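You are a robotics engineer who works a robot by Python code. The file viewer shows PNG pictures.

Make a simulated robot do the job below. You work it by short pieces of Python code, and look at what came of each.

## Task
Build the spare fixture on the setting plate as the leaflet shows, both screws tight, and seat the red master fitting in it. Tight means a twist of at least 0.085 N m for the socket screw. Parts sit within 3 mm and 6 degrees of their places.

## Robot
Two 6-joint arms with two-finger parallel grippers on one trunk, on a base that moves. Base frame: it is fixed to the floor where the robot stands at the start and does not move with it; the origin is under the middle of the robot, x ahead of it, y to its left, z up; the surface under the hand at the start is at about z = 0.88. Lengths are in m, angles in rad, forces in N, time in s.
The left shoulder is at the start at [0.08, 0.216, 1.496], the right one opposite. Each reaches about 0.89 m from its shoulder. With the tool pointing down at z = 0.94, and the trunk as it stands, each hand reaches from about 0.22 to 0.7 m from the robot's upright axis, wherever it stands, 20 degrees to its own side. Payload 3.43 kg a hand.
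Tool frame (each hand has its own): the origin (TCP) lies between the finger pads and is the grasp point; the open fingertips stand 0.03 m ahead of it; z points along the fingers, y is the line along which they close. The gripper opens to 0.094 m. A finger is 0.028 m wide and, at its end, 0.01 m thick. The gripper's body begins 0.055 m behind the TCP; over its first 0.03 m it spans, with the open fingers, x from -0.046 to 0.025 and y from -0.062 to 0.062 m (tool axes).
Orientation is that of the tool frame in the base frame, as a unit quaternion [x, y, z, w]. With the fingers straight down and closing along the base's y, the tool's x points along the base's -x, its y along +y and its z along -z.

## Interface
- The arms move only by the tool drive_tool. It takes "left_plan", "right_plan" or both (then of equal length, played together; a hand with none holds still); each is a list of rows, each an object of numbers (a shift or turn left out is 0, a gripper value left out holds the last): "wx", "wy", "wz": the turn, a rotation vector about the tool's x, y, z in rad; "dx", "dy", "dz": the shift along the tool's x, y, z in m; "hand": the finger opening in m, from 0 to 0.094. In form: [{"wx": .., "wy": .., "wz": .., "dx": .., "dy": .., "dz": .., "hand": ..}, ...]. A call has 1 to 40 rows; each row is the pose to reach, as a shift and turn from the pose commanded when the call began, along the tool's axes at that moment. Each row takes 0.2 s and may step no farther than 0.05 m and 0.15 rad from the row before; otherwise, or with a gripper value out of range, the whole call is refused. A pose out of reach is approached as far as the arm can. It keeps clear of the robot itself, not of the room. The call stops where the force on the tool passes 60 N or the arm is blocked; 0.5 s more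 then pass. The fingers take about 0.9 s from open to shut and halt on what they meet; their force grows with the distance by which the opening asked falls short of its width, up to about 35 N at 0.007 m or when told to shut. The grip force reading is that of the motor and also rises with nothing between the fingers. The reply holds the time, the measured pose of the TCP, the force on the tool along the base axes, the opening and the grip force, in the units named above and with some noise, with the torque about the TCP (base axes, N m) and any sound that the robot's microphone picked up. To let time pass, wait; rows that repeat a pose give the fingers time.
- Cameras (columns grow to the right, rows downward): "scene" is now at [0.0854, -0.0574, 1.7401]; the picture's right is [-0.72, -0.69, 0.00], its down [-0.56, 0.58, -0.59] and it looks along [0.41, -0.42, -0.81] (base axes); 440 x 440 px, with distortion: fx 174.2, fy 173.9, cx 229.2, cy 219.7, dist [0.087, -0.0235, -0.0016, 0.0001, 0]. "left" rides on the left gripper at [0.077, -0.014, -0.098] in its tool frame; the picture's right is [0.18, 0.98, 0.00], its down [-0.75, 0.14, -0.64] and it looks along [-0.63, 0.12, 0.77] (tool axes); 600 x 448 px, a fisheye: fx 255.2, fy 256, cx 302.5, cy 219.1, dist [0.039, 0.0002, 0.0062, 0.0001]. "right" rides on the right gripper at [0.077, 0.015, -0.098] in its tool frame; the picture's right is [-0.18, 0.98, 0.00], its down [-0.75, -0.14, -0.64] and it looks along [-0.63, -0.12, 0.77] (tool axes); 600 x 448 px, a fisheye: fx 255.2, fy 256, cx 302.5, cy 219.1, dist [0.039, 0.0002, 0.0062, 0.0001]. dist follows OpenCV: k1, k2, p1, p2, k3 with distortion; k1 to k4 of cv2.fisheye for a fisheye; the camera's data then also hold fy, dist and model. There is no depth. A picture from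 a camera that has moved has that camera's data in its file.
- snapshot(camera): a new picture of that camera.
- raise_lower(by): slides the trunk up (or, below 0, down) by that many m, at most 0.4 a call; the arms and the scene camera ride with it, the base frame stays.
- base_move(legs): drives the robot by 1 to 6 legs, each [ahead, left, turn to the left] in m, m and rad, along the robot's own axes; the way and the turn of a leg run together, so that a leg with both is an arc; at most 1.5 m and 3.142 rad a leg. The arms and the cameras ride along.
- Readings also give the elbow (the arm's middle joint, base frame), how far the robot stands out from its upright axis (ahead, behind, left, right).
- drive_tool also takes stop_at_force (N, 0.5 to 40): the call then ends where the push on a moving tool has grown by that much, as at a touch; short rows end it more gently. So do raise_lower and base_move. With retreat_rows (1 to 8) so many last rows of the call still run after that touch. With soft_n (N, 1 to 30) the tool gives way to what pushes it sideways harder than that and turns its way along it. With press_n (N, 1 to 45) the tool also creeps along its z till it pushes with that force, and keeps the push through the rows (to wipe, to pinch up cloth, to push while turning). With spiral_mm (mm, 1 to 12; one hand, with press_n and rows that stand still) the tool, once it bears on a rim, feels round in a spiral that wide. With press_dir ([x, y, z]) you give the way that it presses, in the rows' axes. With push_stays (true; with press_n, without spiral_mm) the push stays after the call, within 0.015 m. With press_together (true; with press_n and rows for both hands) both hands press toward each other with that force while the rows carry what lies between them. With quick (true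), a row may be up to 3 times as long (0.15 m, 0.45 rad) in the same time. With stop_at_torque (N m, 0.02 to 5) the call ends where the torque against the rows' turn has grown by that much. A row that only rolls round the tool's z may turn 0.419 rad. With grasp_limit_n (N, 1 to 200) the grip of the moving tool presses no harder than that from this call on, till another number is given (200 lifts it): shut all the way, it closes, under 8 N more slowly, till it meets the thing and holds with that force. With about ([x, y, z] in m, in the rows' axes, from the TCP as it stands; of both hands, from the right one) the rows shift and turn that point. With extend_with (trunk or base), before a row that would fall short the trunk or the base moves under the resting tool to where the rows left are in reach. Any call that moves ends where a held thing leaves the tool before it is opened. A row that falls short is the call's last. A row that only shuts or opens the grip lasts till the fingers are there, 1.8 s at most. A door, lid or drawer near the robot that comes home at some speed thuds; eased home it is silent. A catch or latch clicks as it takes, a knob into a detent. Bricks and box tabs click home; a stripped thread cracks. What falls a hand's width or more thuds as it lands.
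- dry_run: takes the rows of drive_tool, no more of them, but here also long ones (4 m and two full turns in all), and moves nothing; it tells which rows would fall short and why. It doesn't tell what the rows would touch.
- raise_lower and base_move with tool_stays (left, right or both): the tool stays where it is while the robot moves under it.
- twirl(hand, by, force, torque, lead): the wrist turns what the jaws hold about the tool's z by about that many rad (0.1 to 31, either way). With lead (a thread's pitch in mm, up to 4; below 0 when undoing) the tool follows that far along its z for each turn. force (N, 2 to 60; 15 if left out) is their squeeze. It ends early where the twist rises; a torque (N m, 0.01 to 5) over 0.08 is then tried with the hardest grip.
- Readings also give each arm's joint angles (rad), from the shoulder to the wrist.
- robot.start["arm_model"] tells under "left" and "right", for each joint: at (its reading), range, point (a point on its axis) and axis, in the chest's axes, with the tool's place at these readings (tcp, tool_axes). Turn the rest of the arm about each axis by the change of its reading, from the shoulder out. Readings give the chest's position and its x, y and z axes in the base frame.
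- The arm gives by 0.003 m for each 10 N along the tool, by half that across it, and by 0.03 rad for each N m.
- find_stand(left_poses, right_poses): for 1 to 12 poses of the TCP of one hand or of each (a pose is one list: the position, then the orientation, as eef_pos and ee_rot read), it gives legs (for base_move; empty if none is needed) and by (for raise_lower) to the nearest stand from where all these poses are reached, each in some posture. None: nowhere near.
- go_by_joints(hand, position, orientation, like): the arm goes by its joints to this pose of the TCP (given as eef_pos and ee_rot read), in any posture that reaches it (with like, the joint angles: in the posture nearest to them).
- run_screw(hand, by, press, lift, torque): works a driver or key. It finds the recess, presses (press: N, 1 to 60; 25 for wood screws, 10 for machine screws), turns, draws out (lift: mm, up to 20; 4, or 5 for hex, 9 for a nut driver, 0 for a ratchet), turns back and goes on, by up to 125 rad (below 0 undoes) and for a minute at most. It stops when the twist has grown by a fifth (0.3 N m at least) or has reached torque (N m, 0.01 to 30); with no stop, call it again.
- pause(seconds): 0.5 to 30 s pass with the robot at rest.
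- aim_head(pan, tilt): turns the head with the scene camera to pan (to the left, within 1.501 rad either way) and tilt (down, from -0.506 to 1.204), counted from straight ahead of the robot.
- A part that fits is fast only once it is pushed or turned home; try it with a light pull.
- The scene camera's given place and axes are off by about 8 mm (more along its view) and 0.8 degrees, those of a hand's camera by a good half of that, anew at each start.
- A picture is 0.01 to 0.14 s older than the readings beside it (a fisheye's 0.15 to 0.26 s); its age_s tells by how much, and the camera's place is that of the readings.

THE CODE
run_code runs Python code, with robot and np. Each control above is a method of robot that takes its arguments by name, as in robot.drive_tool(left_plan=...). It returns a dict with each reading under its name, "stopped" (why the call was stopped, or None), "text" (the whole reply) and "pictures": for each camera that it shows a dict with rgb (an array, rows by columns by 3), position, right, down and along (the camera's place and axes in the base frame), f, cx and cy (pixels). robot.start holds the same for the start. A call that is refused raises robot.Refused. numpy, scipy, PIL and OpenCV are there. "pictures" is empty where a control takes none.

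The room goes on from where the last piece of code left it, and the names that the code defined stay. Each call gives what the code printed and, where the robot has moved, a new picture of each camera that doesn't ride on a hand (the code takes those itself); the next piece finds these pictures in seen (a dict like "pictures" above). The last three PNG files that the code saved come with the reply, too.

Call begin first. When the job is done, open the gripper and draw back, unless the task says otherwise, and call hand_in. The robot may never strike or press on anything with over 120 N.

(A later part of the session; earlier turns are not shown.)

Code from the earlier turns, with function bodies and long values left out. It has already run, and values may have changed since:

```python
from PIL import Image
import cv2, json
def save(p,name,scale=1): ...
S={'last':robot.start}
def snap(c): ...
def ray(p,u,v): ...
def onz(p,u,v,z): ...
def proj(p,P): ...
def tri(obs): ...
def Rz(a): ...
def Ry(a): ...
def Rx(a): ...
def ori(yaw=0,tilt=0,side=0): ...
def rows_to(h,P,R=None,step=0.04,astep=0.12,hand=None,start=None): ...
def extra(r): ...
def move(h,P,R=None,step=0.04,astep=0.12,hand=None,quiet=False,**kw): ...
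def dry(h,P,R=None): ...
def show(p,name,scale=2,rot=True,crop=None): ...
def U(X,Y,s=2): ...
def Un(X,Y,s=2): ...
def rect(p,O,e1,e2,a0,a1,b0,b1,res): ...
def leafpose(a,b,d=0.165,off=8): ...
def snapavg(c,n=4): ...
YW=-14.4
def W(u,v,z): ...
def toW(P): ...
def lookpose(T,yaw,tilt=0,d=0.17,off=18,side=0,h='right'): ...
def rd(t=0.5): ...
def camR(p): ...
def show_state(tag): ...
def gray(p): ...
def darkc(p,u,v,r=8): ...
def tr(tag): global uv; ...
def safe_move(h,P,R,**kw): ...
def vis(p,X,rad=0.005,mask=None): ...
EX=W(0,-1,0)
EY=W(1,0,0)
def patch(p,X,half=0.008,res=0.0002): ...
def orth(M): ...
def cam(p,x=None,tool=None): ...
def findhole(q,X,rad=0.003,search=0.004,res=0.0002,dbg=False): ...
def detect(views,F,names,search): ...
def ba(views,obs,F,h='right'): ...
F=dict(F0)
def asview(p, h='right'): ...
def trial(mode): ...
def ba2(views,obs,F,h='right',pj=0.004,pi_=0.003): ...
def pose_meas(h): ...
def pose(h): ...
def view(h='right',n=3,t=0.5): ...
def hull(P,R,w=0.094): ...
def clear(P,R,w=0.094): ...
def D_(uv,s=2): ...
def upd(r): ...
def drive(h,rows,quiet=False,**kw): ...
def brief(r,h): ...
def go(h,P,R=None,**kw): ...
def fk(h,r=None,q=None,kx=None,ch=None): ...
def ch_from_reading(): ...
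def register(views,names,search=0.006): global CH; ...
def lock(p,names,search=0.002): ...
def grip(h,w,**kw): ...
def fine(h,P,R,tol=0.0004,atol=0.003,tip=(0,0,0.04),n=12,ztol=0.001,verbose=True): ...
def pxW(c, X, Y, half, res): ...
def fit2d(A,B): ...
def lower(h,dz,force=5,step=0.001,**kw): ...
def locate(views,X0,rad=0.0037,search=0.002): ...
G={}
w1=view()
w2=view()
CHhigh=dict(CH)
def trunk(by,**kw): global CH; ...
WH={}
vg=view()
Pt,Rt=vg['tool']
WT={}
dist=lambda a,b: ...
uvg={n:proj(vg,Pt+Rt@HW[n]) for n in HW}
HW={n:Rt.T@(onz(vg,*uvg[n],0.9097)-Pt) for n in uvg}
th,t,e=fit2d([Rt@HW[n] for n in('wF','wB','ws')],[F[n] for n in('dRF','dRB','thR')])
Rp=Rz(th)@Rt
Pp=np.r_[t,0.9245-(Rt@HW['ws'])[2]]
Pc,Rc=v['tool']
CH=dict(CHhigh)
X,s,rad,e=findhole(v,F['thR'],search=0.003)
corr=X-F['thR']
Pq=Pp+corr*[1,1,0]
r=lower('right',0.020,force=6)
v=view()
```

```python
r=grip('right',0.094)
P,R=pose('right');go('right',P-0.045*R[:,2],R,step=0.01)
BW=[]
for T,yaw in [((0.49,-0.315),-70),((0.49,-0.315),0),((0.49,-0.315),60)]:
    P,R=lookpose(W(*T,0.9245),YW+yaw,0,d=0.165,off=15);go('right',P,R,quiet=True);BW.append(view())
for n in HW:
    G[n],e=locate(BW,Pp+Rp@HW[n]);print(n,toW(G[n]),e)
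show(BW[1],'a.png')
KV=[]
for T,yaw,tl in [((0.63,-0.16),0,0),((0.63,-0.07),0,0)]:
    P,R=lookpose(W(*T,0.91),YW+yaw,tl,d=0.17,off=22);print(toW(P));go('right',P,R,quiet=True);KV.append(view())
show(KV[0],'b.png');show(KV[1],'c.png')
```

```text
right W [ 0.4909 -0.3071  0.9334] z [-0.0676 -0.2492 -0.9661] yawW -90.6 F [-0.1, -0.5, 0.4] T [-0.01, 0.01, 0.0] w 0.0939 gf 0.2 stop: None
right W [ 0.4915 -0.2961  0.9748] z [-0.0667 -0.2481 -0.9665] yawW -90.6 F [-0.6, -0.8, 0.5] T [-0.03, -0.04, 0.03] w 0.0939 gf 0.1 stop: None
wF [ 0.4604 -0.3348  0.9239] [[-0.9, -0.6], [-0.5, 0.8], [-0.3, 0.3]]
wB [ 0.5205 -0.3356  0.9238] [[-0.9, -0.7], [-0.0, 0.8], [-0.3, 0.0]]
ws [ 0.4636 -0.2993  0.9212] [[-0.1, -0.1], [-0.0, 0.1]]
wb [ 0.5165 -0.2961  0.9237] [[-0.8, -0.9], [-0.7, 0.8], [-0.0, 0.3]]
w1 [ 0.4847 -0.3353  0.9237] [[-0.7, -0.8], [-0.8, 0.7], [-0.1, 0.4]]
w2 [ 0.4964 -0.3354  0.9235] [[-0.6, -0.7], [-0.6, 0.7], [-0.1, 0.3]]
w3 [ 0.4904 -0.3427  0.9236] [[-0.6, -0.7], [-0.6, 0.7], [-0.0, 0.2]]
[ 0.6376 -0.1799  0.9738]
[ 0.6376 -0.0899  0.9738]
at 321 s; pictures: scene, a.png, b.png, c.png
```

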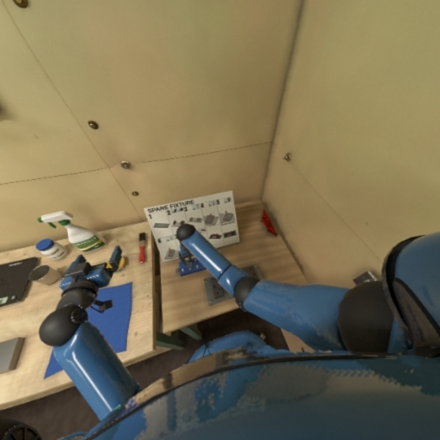

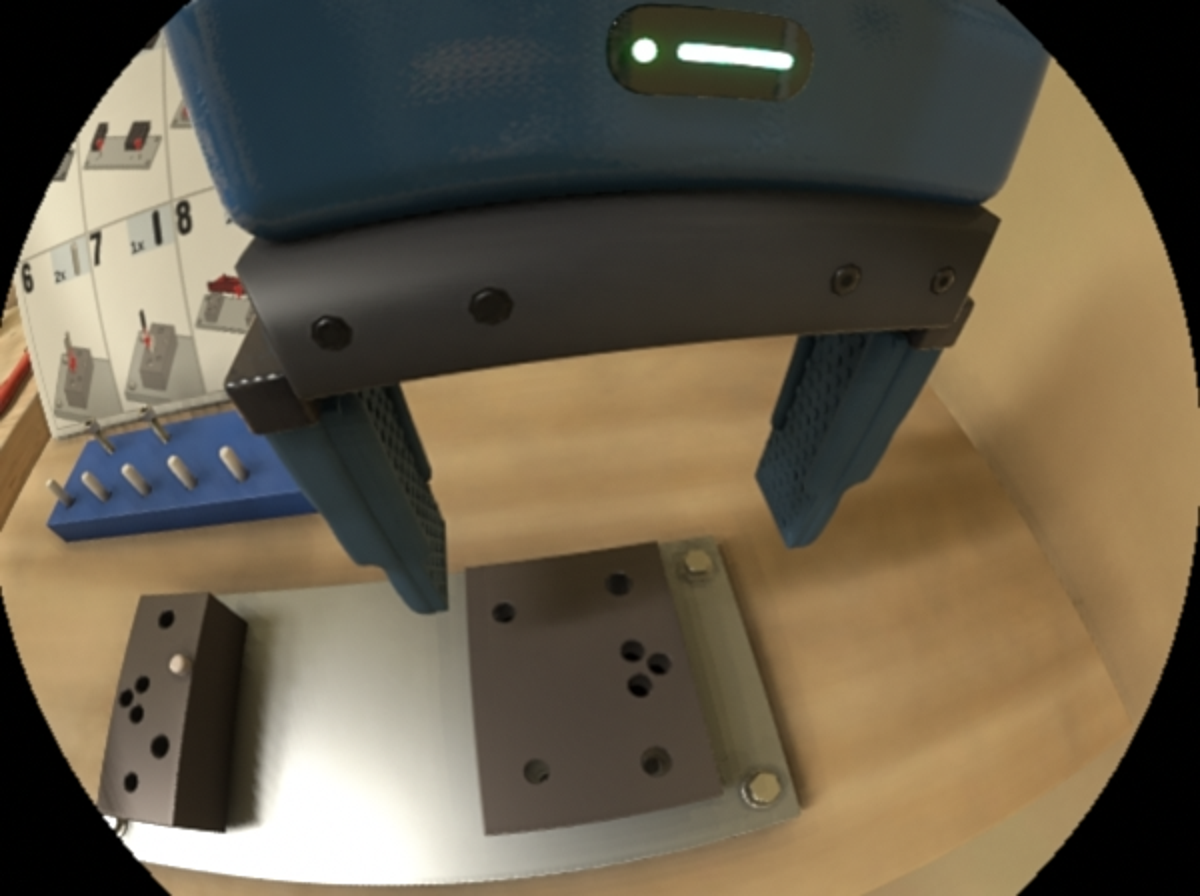

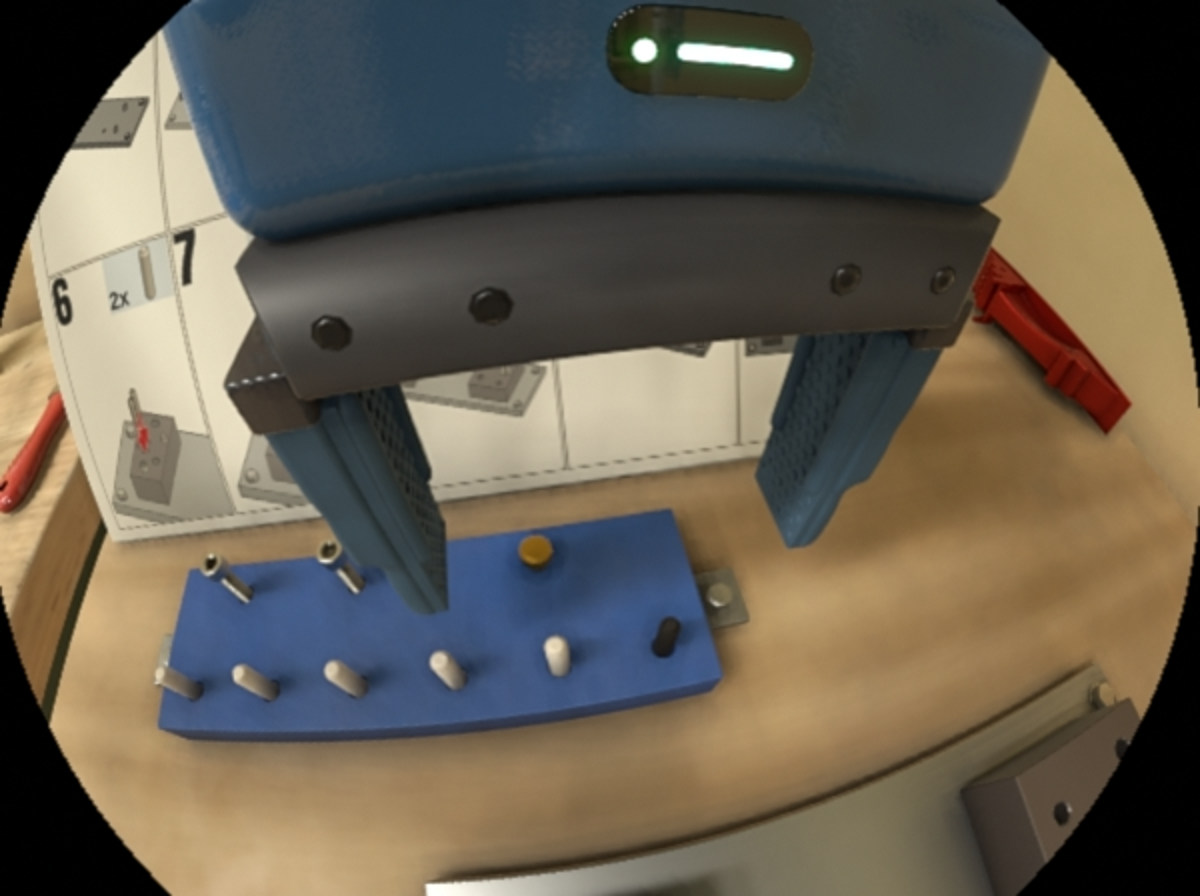

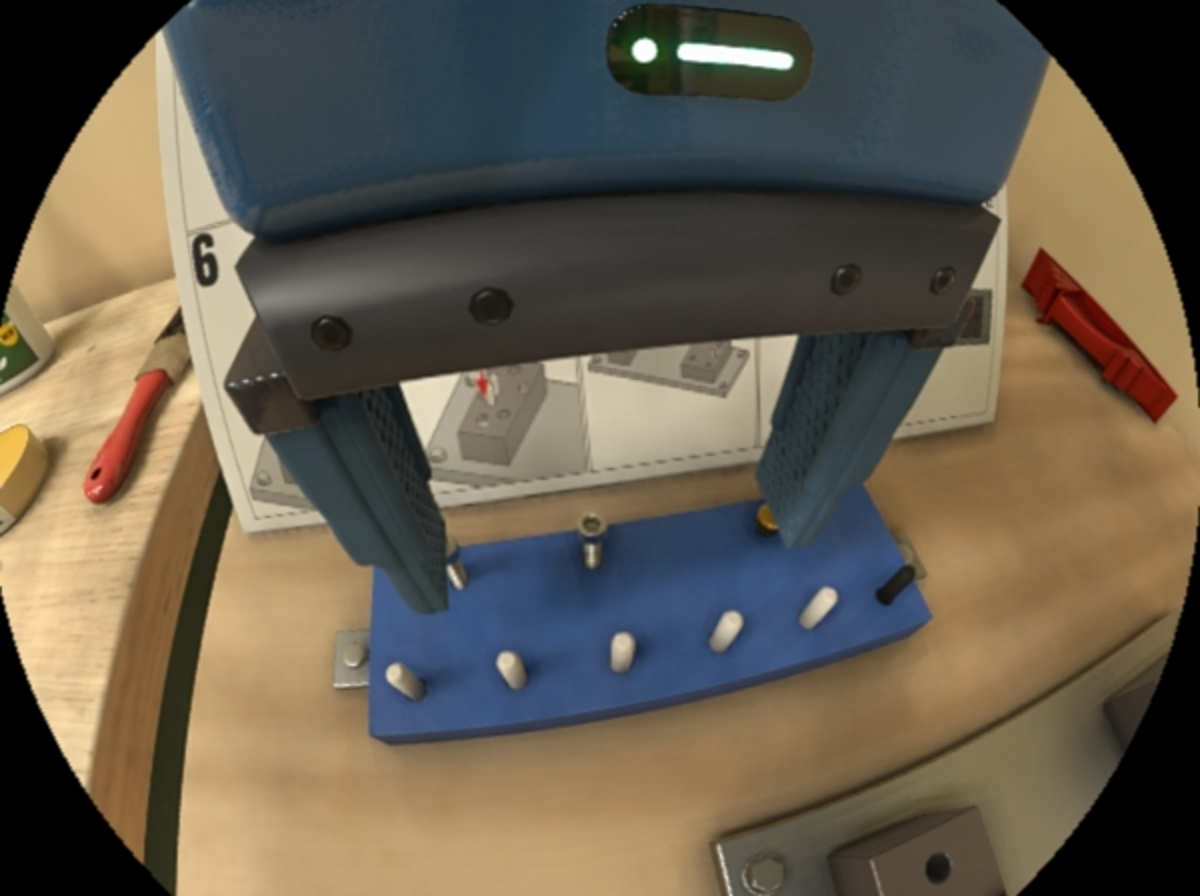

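```python
K={}
for n,a_,b_ in [('s2',(328,552),(591,524)),('p1',(163,675),(396,672)),('p2',(241,674),(507,660)),('p3',(333,670),(623,641)),('p4',(440,661),(732,619)),('p5',(556,645),(827,596)),('bk',(671,625),(908,573)),('gd',(535,550),(771,518))]:
    K[n],e=tri([(KV[0],*U(*a_)),(KV[1],*U(*b_))]);print(n,toW(K[n]),e)
K['s1']=onz(KV[0],*U(212,565),K['s2'][2]);print(toW(K['s1']))
print('rack corner',[toW(tri([(KV[0],*U(*a_)),(KV[1],*U(*b_))])[0]) for a_,b_ in [((159,724),(370,734)),((722,678),(931,617)),((190,570),(373,563))]])
for T,yaw,tl,off in [((0.625,-0.06),-70,0,15),((0.625,-0.15),-70,0,15),((0.625,-0.15),60,0,15),((0.625,-0.07),50,0,15),((0.635,-0.06),0,0,10),((0.625,-0.11),0,35,22)]:
    P,R=lookpose(W(*T,0.915),YW+yaw,tl,d=0.165,off=off);print(toW(P),clear(P,R));go('right',P,R,quiet=True);KV.append(view())
show(KV[2],'a.png');show(KV[-1],'b.png',scale=3,crop=(100,30,500,260))
rowsim=[]
for n in ['s1','s2','gd','p1','p2','p3','p4','p5','bk']:
    ims=[]
    for q in KV:
        im=(patch(q,K[n],0.008,0.000125)*(1 if vis(q,K[n],0.003) else 0)).astype(np.uint8).copy();im[63:65,63:65]=(255,0,0);ims.append(im)
    rowsim.append(np.vstack(ims))
Image.fromarray(np.hstack(rowsim)).save('c.png')
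```

```text
s2 [ 0.6568 -0.0858  0.9257] [[0.0, 0.4], [-0.1, -0.4]]
p1 [ 0.6179 -0.0183  0.9191] [[0.0, 0.6], [-0.1, -0.7]]
p2 [ 0.6178 -0.053   0.9188] [[0.0, 0.5], [-0.1, -0.6]]
p3 [ 0.6174 -0.0882  0.9198] [[0.0, 0.6], [-0.1, -0.7]]
p4 [ 0.6172 -0.1231  0.9196] [[0.1, 0.5], [-0.1, -0.5]]
p5 [ 0.6173 -0.1583  0.9185] [[-0.0, -0.1], [0.0, 0.1]]
bk [ 0.6168 -0.1936  0.9187] [[-0.0, -0.2], [0.0, 0.2]]
gd [ 0.657  -0.156   0.9082] [[-0.0, -0.1], [0.0, 0.1]]
[ 0.6564 -0.037   0.9257]
rack corner [array([ 0.6043, -0.0012,  0.899 ]), array([ 0.602 , -0.2101,  0.899 ]), array([ 0.6725, -0.0001,  0.8973])]
[ 0.6161 -0.0936  0.9806] {'wall': 0.4242, 'maxv': 0.0022, 'lowz': 0.9506}
[ 0.6161 -0.1836  0.9806] {'wall': 0.3342, 'maxv': -0.0878, 'lowz': 0.9506}
[ 0.6565 -0.1352  0.9806] {'wall': 0.3724, 'maxv': -0.0634, 'lowz': 0.9506}
[ 0.6586 -0.0609  0.9806] {'wall': 0.4565, 'maxv': 0.0155, 'lowz': 0.9506}
[ 0.6776 -0.0799  0.9837] {'wall': 0.4391, 'maxv': -0.0159, 'lowz': 0.9537}
[ 0.5988 -0.1299  0.9689] {'wall': 0.3891, 'maxv': -0.0659, 'lowz': 0.9363}
at 336 s; pictures: scene, a.png, b.png, c.png
```

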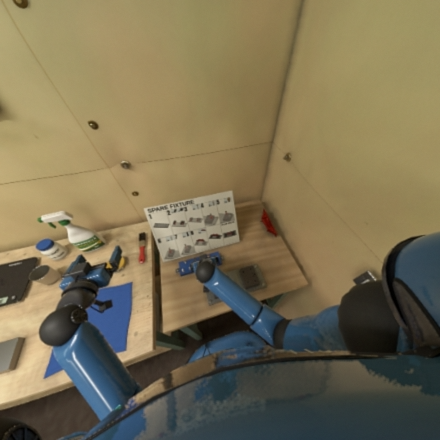

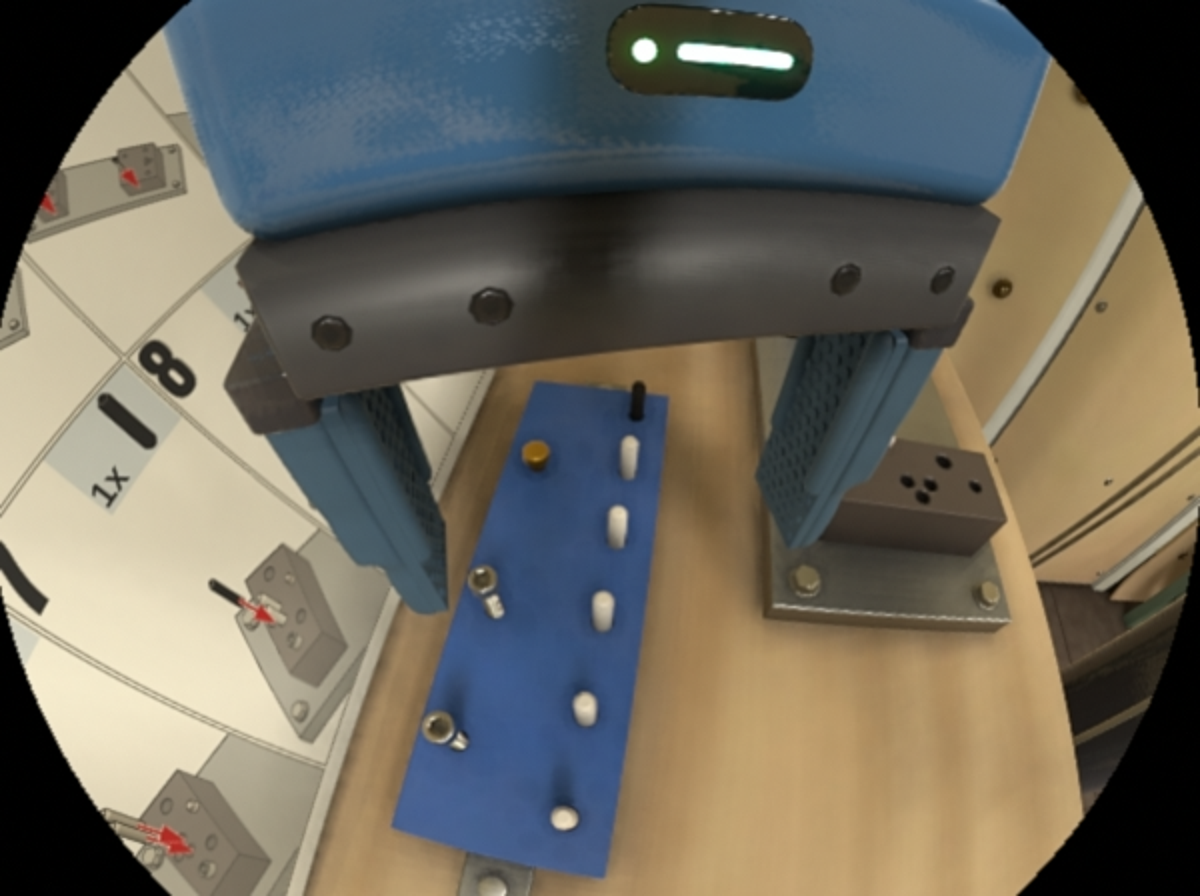

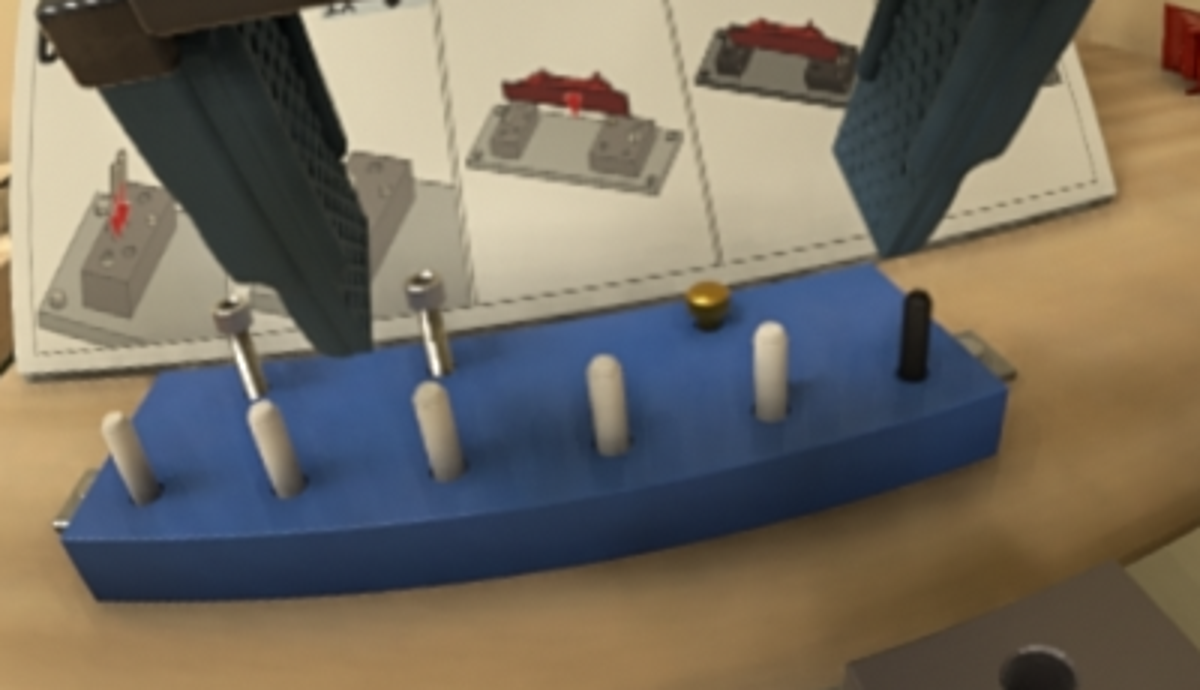

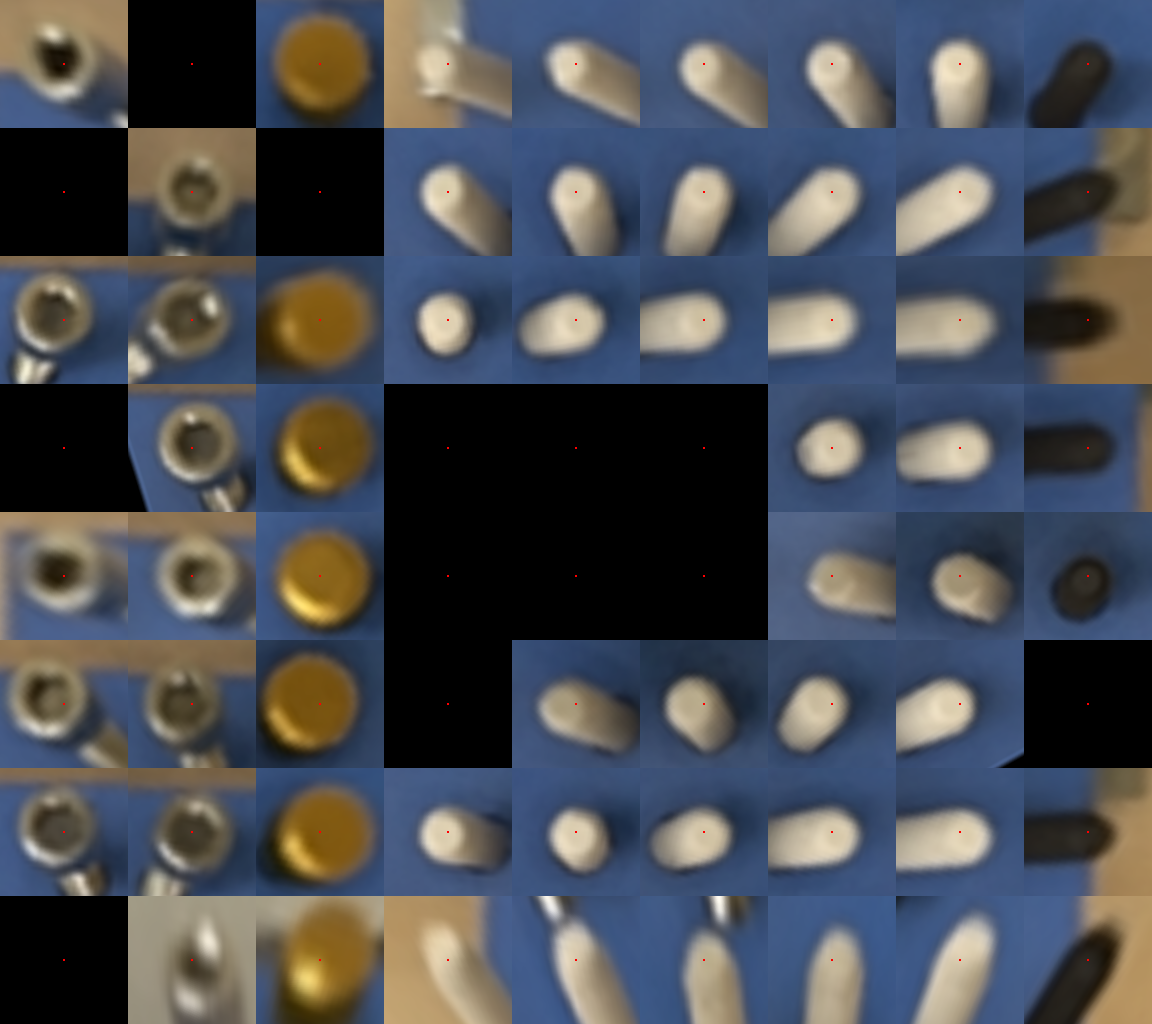

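```python
K['s2']=W(0.657,-0.086,0.9257);K['s1']=W(0.6569,-0.0361,0.9257)
Rv=ori(YW)
def mark(im,half,res,pts,c,col=(255,0,0)):
    im=np.ascontiguousarray(im)
    for X,r_ in pts:
        d=np.array(X)-c;x=(d@EX+half)/res;y=(half-d@EY)/res
        cv2.circle(im,(int(round(x*16)),int(round(y*16))),int(r_/res*16),col,1,cv2.LINE_AA,4)
    return im
def zoom(q,X,half=40,scale=10,rings=(),pts=()):
    u,v_=proj(q,X);u0,v0=int(round(u)),int(round(v_))
    M=np.array([[-scale,0,scale*(u0+half)],[0,-scale,scale*(v0+half)]],float)
    im=cv2.warpAffine(q['rgb'],M,(2*half*scale,2*half*scale),flags=cv2.INTER_CUBIC)
    f=lambda P:(proj(q,P)@M[:,:2].T+M[:,2])
    a=np.linspace(0,2*np.pi,40)
    for C,r_,col in rings:
        pp=f(np.array(C)+r_*np.c_[np.cos(a),np.sin(a),0*a]);cv2.polylines(im,[(pp*16).round().astype(np.int32)],True,col,1,cv2.LINE_AA,4)
    for C,col in pts: cv2.circle(im,tuple((f(np.array(C))*16).round().astype(int).tolist()),32,col,-1,cv2.LINE_AA,4)
    return im,M
def bright(im,g=0.7): return (255*(im/255.)**g).astype(np.uint8)
go('right',K['s2']+[0,0,0.06],Rv,hand=0.03,quiet=True)
fine('right',K['s2']+[0,0,0.038],Rv,tip=(0,0,0.03))
v=view();show(v,'a.png')
im,_=zoom(v,K['s2'],rings=[(K['s2'],0.005,(255,0,0)),(K['s2']-[0,0,0.006],0.005,(0,255,0)),(np.r_[K['s2'][:2],0.899],0.003,(255,255,0))]);Image.fromarray(im).save('b.png')
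```

```text
fine 1 err mm [-0.0606 -0.3379  0.1176] mrad [ 1.6688 -0.6952 -0.4959]
at 339 s; pictures: scene, a.png, b.png
```

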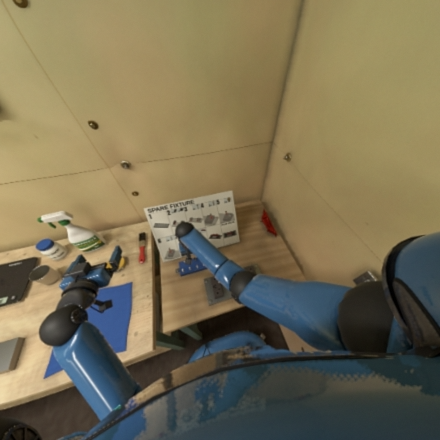

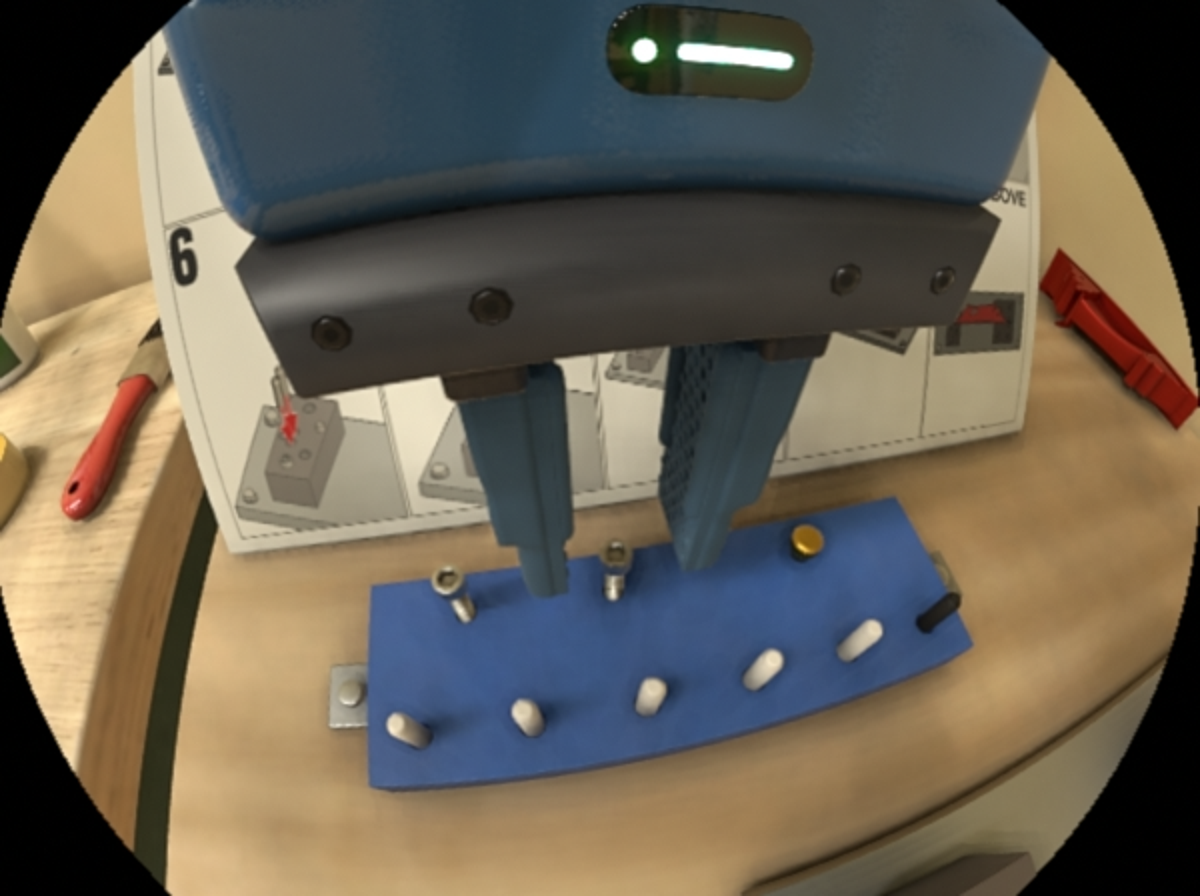

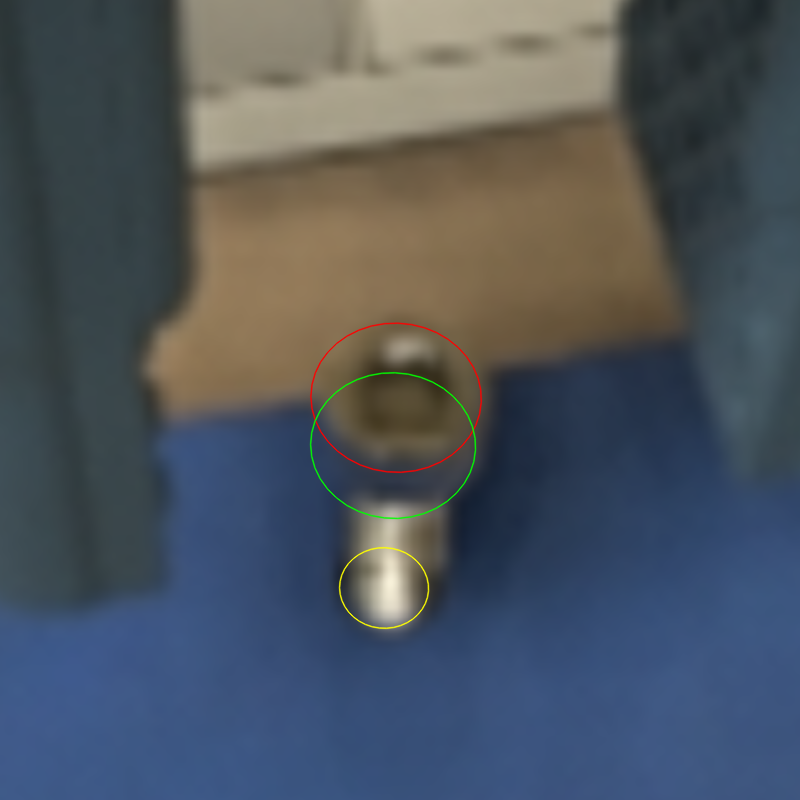

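```python
def vmove(h,P,R,step=0.002,force=4):
    return move(h,P,R,step=step,stop_at_force=force)
T=K['s2']+W(0.0006,-0.0004,0)
Pg=T+[0,0,0.03-0.009]
r=vmove('right',Pg,Rv,0.003);assert not r['stopped']
fine('right',Pg,Rv,tip=(0,0,0.03))
grip('right',0.018,quiet=True)
r=grip('right',0.0)
vg=view();Pt,Rt=vg['tool'];print(S['last']['right_mean force'],toW(Pt))
r=lower('right',-0.032,force=8,step=0.002)
v=view();show(v,'a.png');Pc,Rc=v['tool']
top=Rt.T@(T-Pt);print('head top in hand',top)
rings=[(Pc+Rc@(top+[0,0,d]),r_,c) for d,r_,c in [(0,0.005,(255,0,0)),(0.006,0.005,(0,255,0)),(0.041,0.003,(255,255,0)),(0.046,0.003,(0,255,255))]]
im,_=zoom(v,Pc+Rc@(top+[0,0,0.02]),rings=rings);Image.fromarray(im).save('b.png')
```

```text
right W [ 0.6584 -0.0838  0.9483] z [ 0.0016  0.0022 -1.    ] yawW 0.1 F [-0.2, -0.5, -1.2] T [-0.02, 0.04, 0.01] w 0.0298 gf 0.0 stop: None
fine 2 err mm [0.0636 0.1895 0.0297] mrad [ 1.6741 -0.6947 -1.6067]
right W [ 0.6576 -0.0859  0.9468] z [ 0.0081 -0.0033 -1.    ] yawW 0.1 F [0.0, 0.3, -0.3] T [0.02, 0.01, -0.01] w 0.0091 gf 34.6 stop: None
[-0.06, -0.43, 0.21] [ 0.6576 -0.0859  0.9468]
right W [ 0.6574 -0.0872  0.9779] z [ 0.0072 -0.0035 -1.    ] yawW -0.1 F [0.0, -0.6, 1.2] T [-0.03, 0.0, -0.03] w 0.009 gf 35.3 stop: None
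head top in hand [ 0.0002 -0.0005  0.0211]
at 348 s; pictures: scene, a.png, b.png
```

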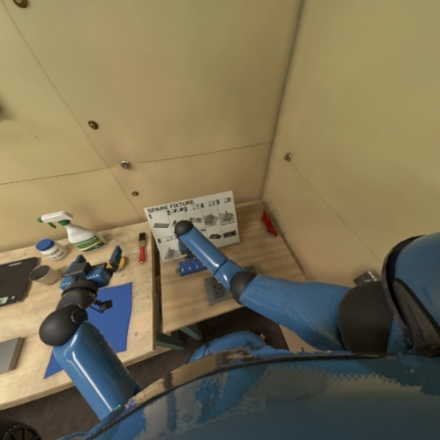

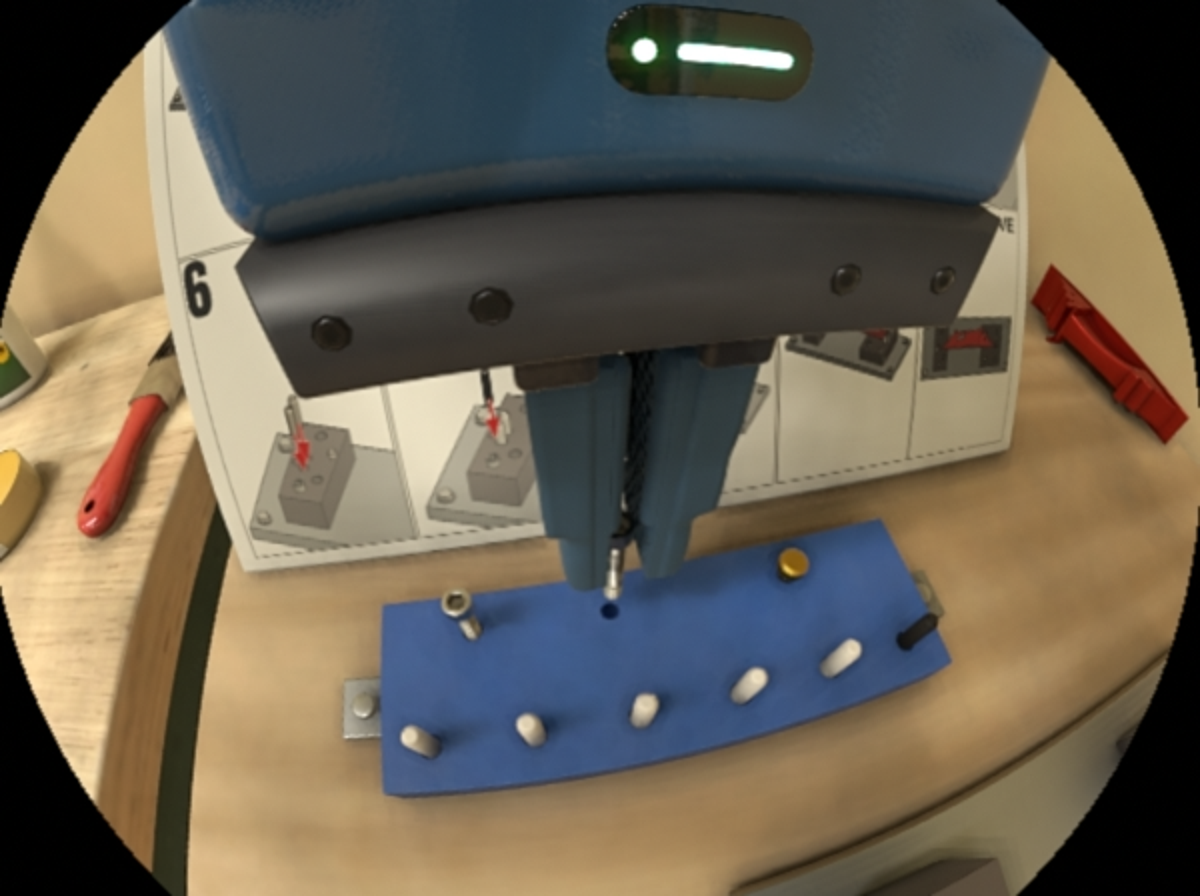

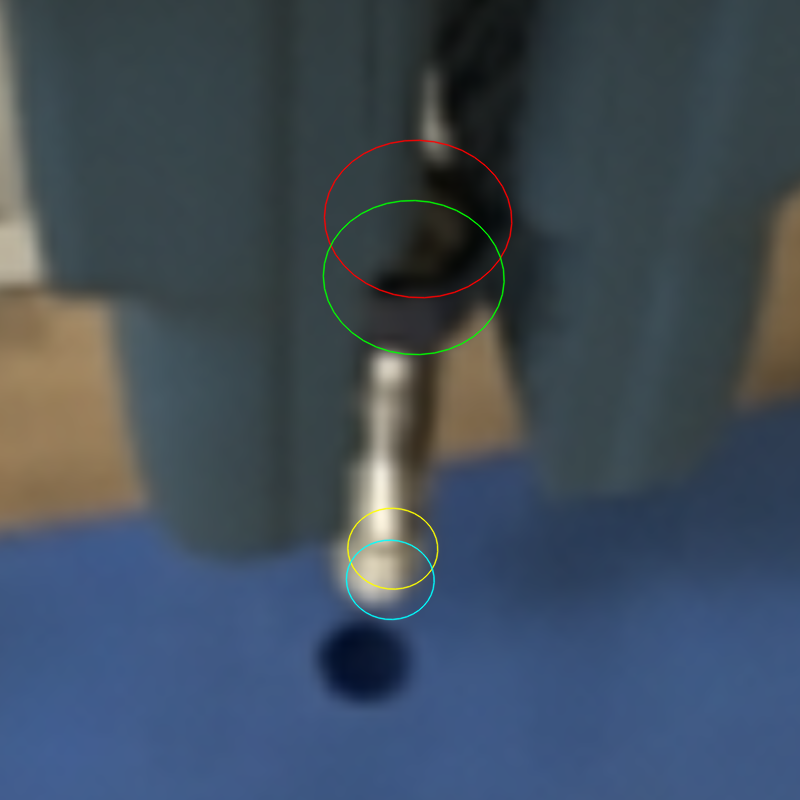

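```python
ZB=0.924
G['ws']=np.r_[F['thR'][:2],ZB];G['n6']=np.r_[F['thL'][:2],ZB]
tipH=np.array([0.0002,0.0005,0.0211+0.045])
go('right',W(0.62,-0.12,1.003),Rv,quiet=True)
Ph=G['ws']+[0,0,0.008]-Rv@tipH
go('right',Ph+W(0.012,0,0),Rv,step=0.03)
v=view();Pc,Rc=v['tool']
for n in ['ws','wF','wb','w1','w3']:
    X0=np.r_[G[n][:2],ZB];X,s,rad,e=findhole(v,X0,rad=0.0036,search=0.002);print(n,toW(X-X0)*1000,s,rad)
tp=Pc+Rc@tipH
im,_=zoom(v,tp,half=30,scale=14,rings=[(tp,0.0025,(255,255,0)),(G['ws'],0.0034,(255,0,0))]);Image.fromarray(bright(im)).save('b.png');show(v,'a.png')
```

```text
right W [ 0.477  -0.303   1.0009] z [-0.0001 -0.0002 -1.    ] yawW -0.1 F [0.8, -0.4, -1.0] T [-0.01, 0.0, -0.05] w 0.009 gf 34.9 stop: None
ws [-0.2867  0.3328  0.    ] 0.49194935 0.0034572050995450437
wF [-0.1319  0.2818  0.    ] 0.7163185 0.004126911827675335
wb [-0.6441  1.9208  0.    ] -0.0037215487 0.003574172539093898
w1 [-0.0368  0.4692  0.    ] 0.64307857 0.0035092869539822633
w3 [-0.0121  0.3256  0.    ] 0.7272683 0.003481903390509648
at 352 s; pictures: scene, b.png, a.png
```

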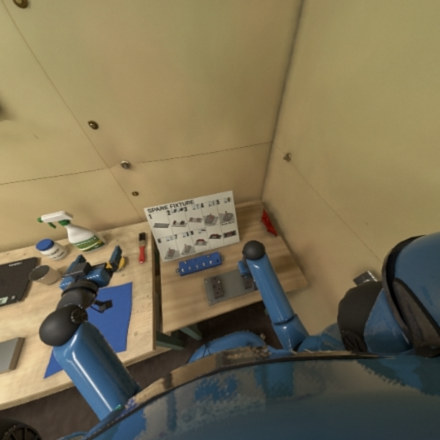

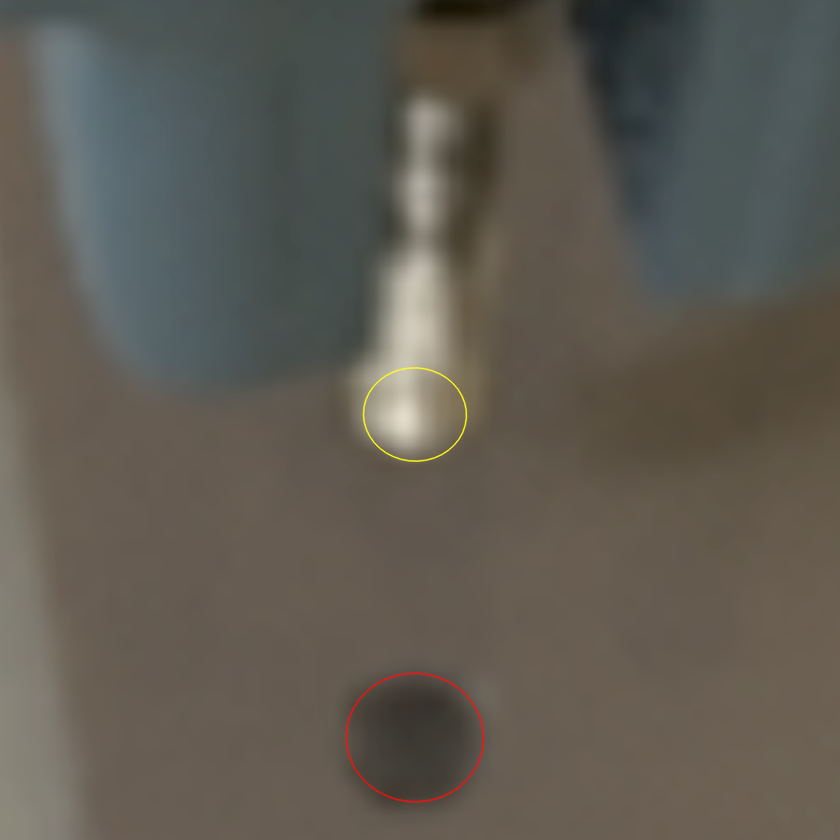

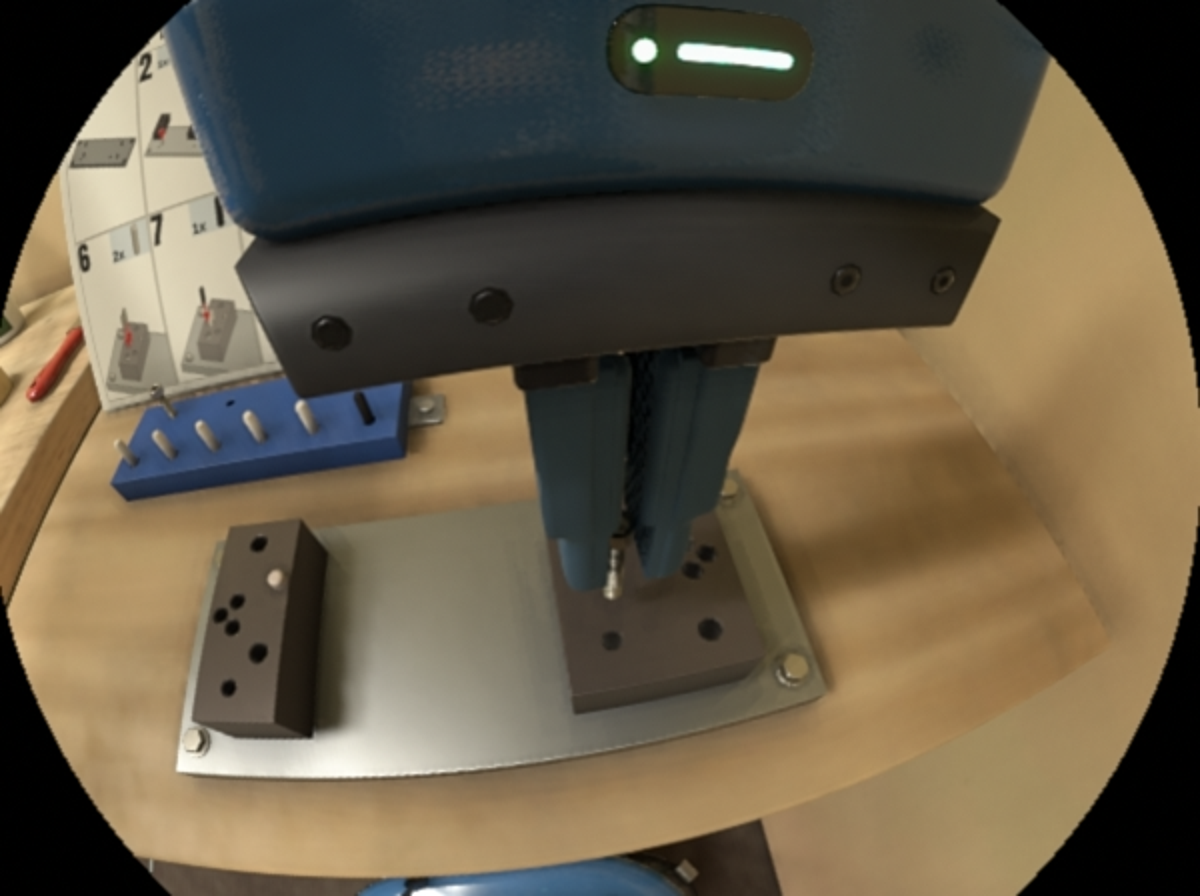

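```python
def tipW(tipH):
    P,R=pose('right');return toW(P+R@tipH)
Hs=G['ws']+W(-0.0002,0.00035,0)
go('right',Hs+[0,0,0.005]-Rv@tipH,Rv,step=0.01,quiet=True)
fine('right',Hs+[0,0,0.002]-Rv@tipH,Rv,tol=0.0003,atol=0.005,tip=tipH,n=20)
r=lower('right',0.008,force=3);print(tipW(tipH),toW(Hs))
v=view();Pc,Rc=v['tool'];tp=Pc+Rc@tipH
im,_=zoom(v,tp,half=30,scale=14,rings=[(tp,0.0025,(255,255,0)),(Hs,0.0034,(255,0,0))]);Image.fromarray(bright(im)).save('b.png')
```

```text
fine 14 err mm [-0.2385  0.1305  0.3246] mrad [-2.7285  2.6159 -2.5176]
right W [ 0.4639 -0.3     0.9846] z [-0.0011 -0.0029 -1.    ] yawW -0.1 F [0.1, 0.5, -0.6] T [-0.01, -0.03, 0.0] w 0.009 gf 35.1 stop: None
[ 0.4637 -0.2997  0.9185] [ 0.4637 -0.2996  0.924 ]
at 362 s; pictures: scene, b.png
```

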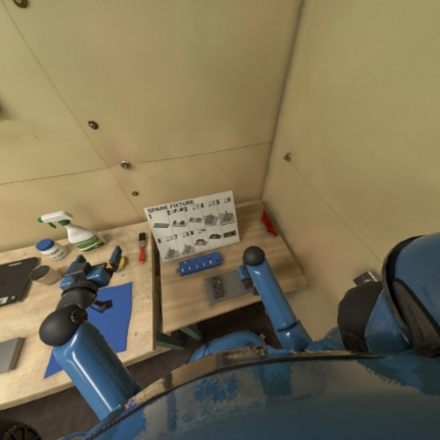

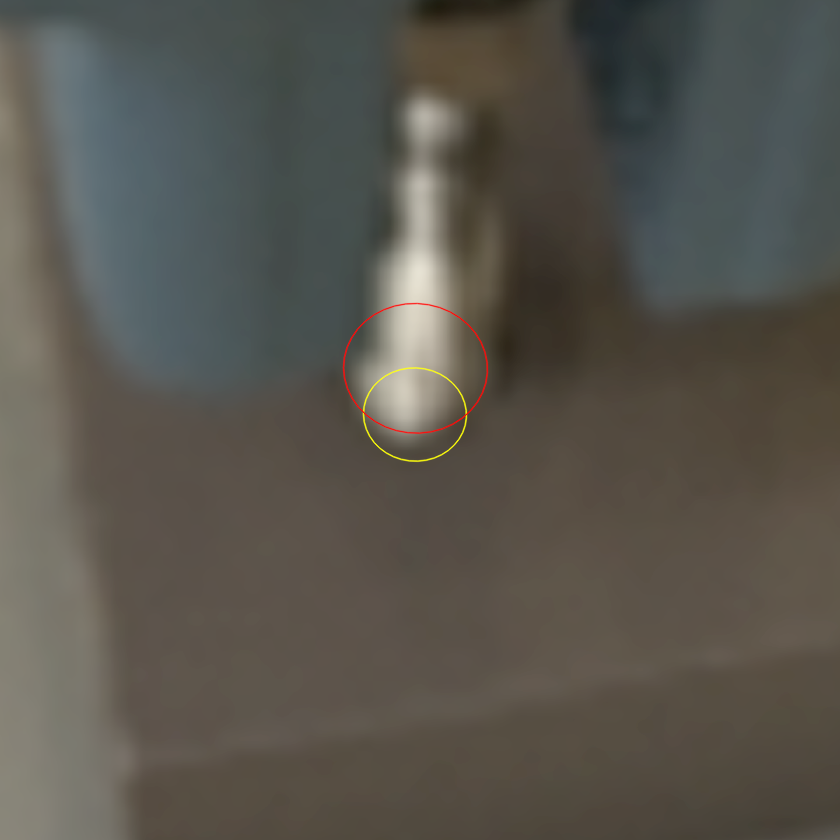

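```python
r=lower('right',0.028,force=4);print(tipW(tipH),toW(Hs))
v=view();Pc,Rc=v['tool'];print(S['last']['right_mean force'])
top=Pc+Rc@np.array([0.0002,0.0005,0.0211])
im,_=zoom(v,top,half=40,scale=10,rings=[(top,0.005,(255,255,0)),(Hs,0.0034,(255,0,0))]);Image.fromarray(bright(im)).save('b.png')
```

```text
right W [ 0.4639 -0.3006  0.9568] z [ 0.0027  0.0023 -1.    ] yawW -0.2 F [0.2, 0.7, -0.2] T [-0.06, 0.0, -0.01] w 0.009 gf 35.3 stop: None
[ 0.4638 -0.2999  0.8907] [ 0.4637 -0.2996  0.924 ]
[-0.52, 0.24, 1.38]
at 368 s; pictures: scene, b.png
```

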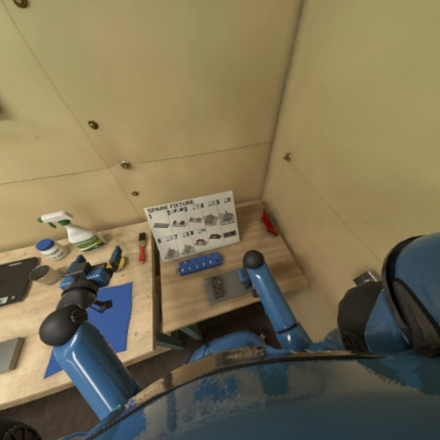

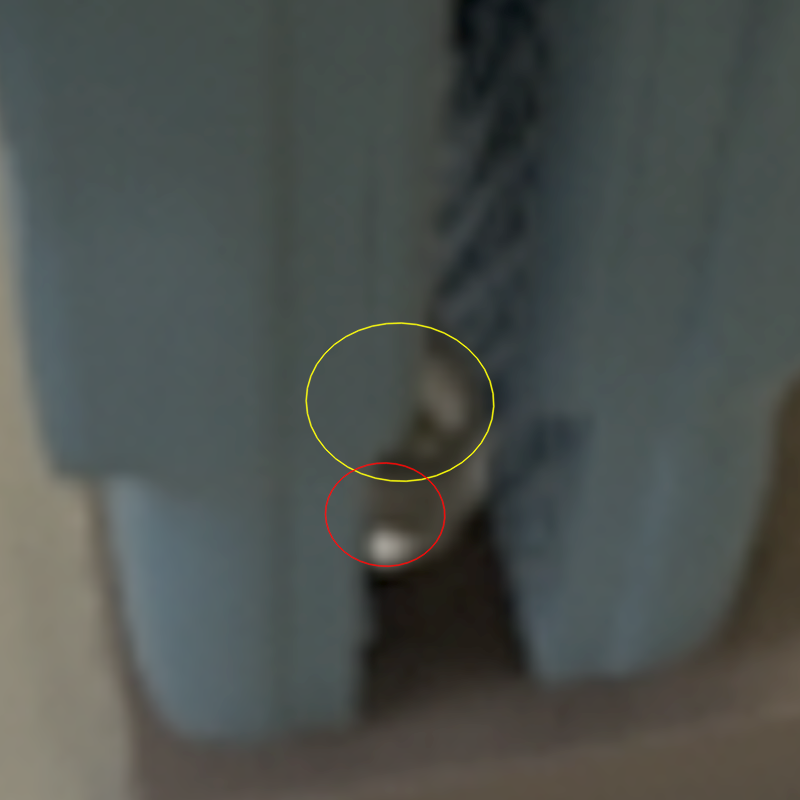

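```python
Pax,_=pose('right')
r=upd(robot.twirl(hand='right',by=6.3,force=15,lead=1.0));brief(r,'right')
def headview(Hs,name,zs=(0.006,)):
    v=view()
    im,_=zoom(v,Hs+[0,0,0.004],half=40,scale=10,rings=[(Hs+[0,0,z],0.005,c) for z,c in zip(zs,[(255,255,0),(0,255,0),(0,255,255)])]+[(Hs,0.005,(255,0,0))]);Image.fromarray(bright(im)).save(name);return v
v=headview(Hs,'b.png',(0.006,0.012))
```

```text
[t=399.7] ['fingers rolled: 6.301', 'strokes: 4']
right W [ 0.4643 -0.3001  0.956 ] z [ 0.0006  0.0027 -1.    ] yawW -0.7 F [0.8, 0.5, 0.0] T [-0.02, 0.01, -0.02] w 0.0371 gf 0.0 stop: None
at 400 s; pictures: scene, b.png
```

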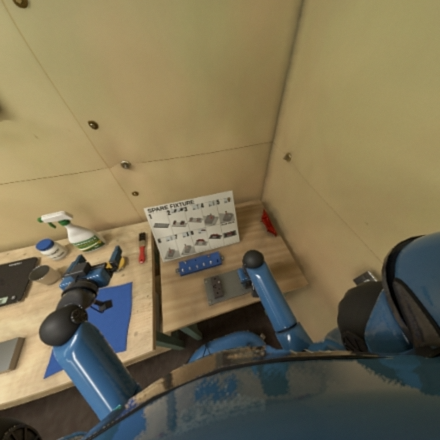

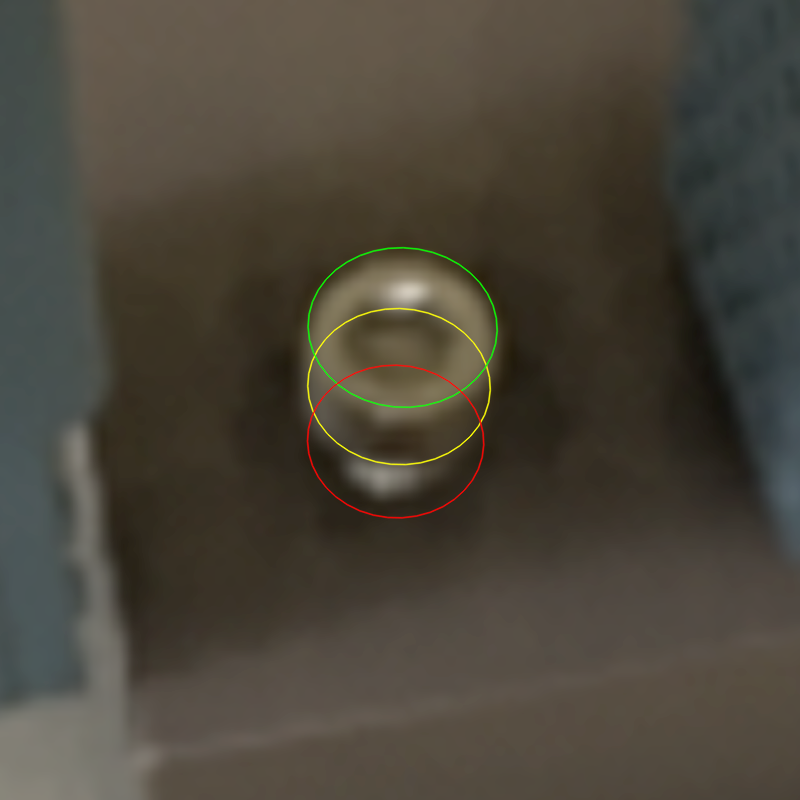

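```python
Pax=np.r_[Pax[:2],0.9598]
Pax=Hs+[0,0,0.0358]-Rv@np.array([0.0001,0.0004,0])
fine('right',Pax,Rv,tol=0.0003,atol=0.005,tip=(0,0,0.028),ztol=0.0005,n=20)
r=upd(robot.twirl(hand='right',by=18.8,force=15,lead=1.0));brief(r,'right')
v=headview(Hs,'b.png',(0.006,0.009))
```

```text
fine 17 err mm [ 0.0887 -0.0372 -0.1176] mrad [-1.8395  2.494   2.9945]
   [t=475.5] ['fingers rolled: 18.797', 'strokes: 8']
right W [ 0.4633 -0.3011  0.9561] z [ 0.0005  0.0166 -0.9999] yawW 2.0 F [-0.1, 0.2, 1.2] T [0.01, 0.0, 0.01] w 0.0171 gf 0.1 stop: None
at 476 s; pictures: scene, b.png
```

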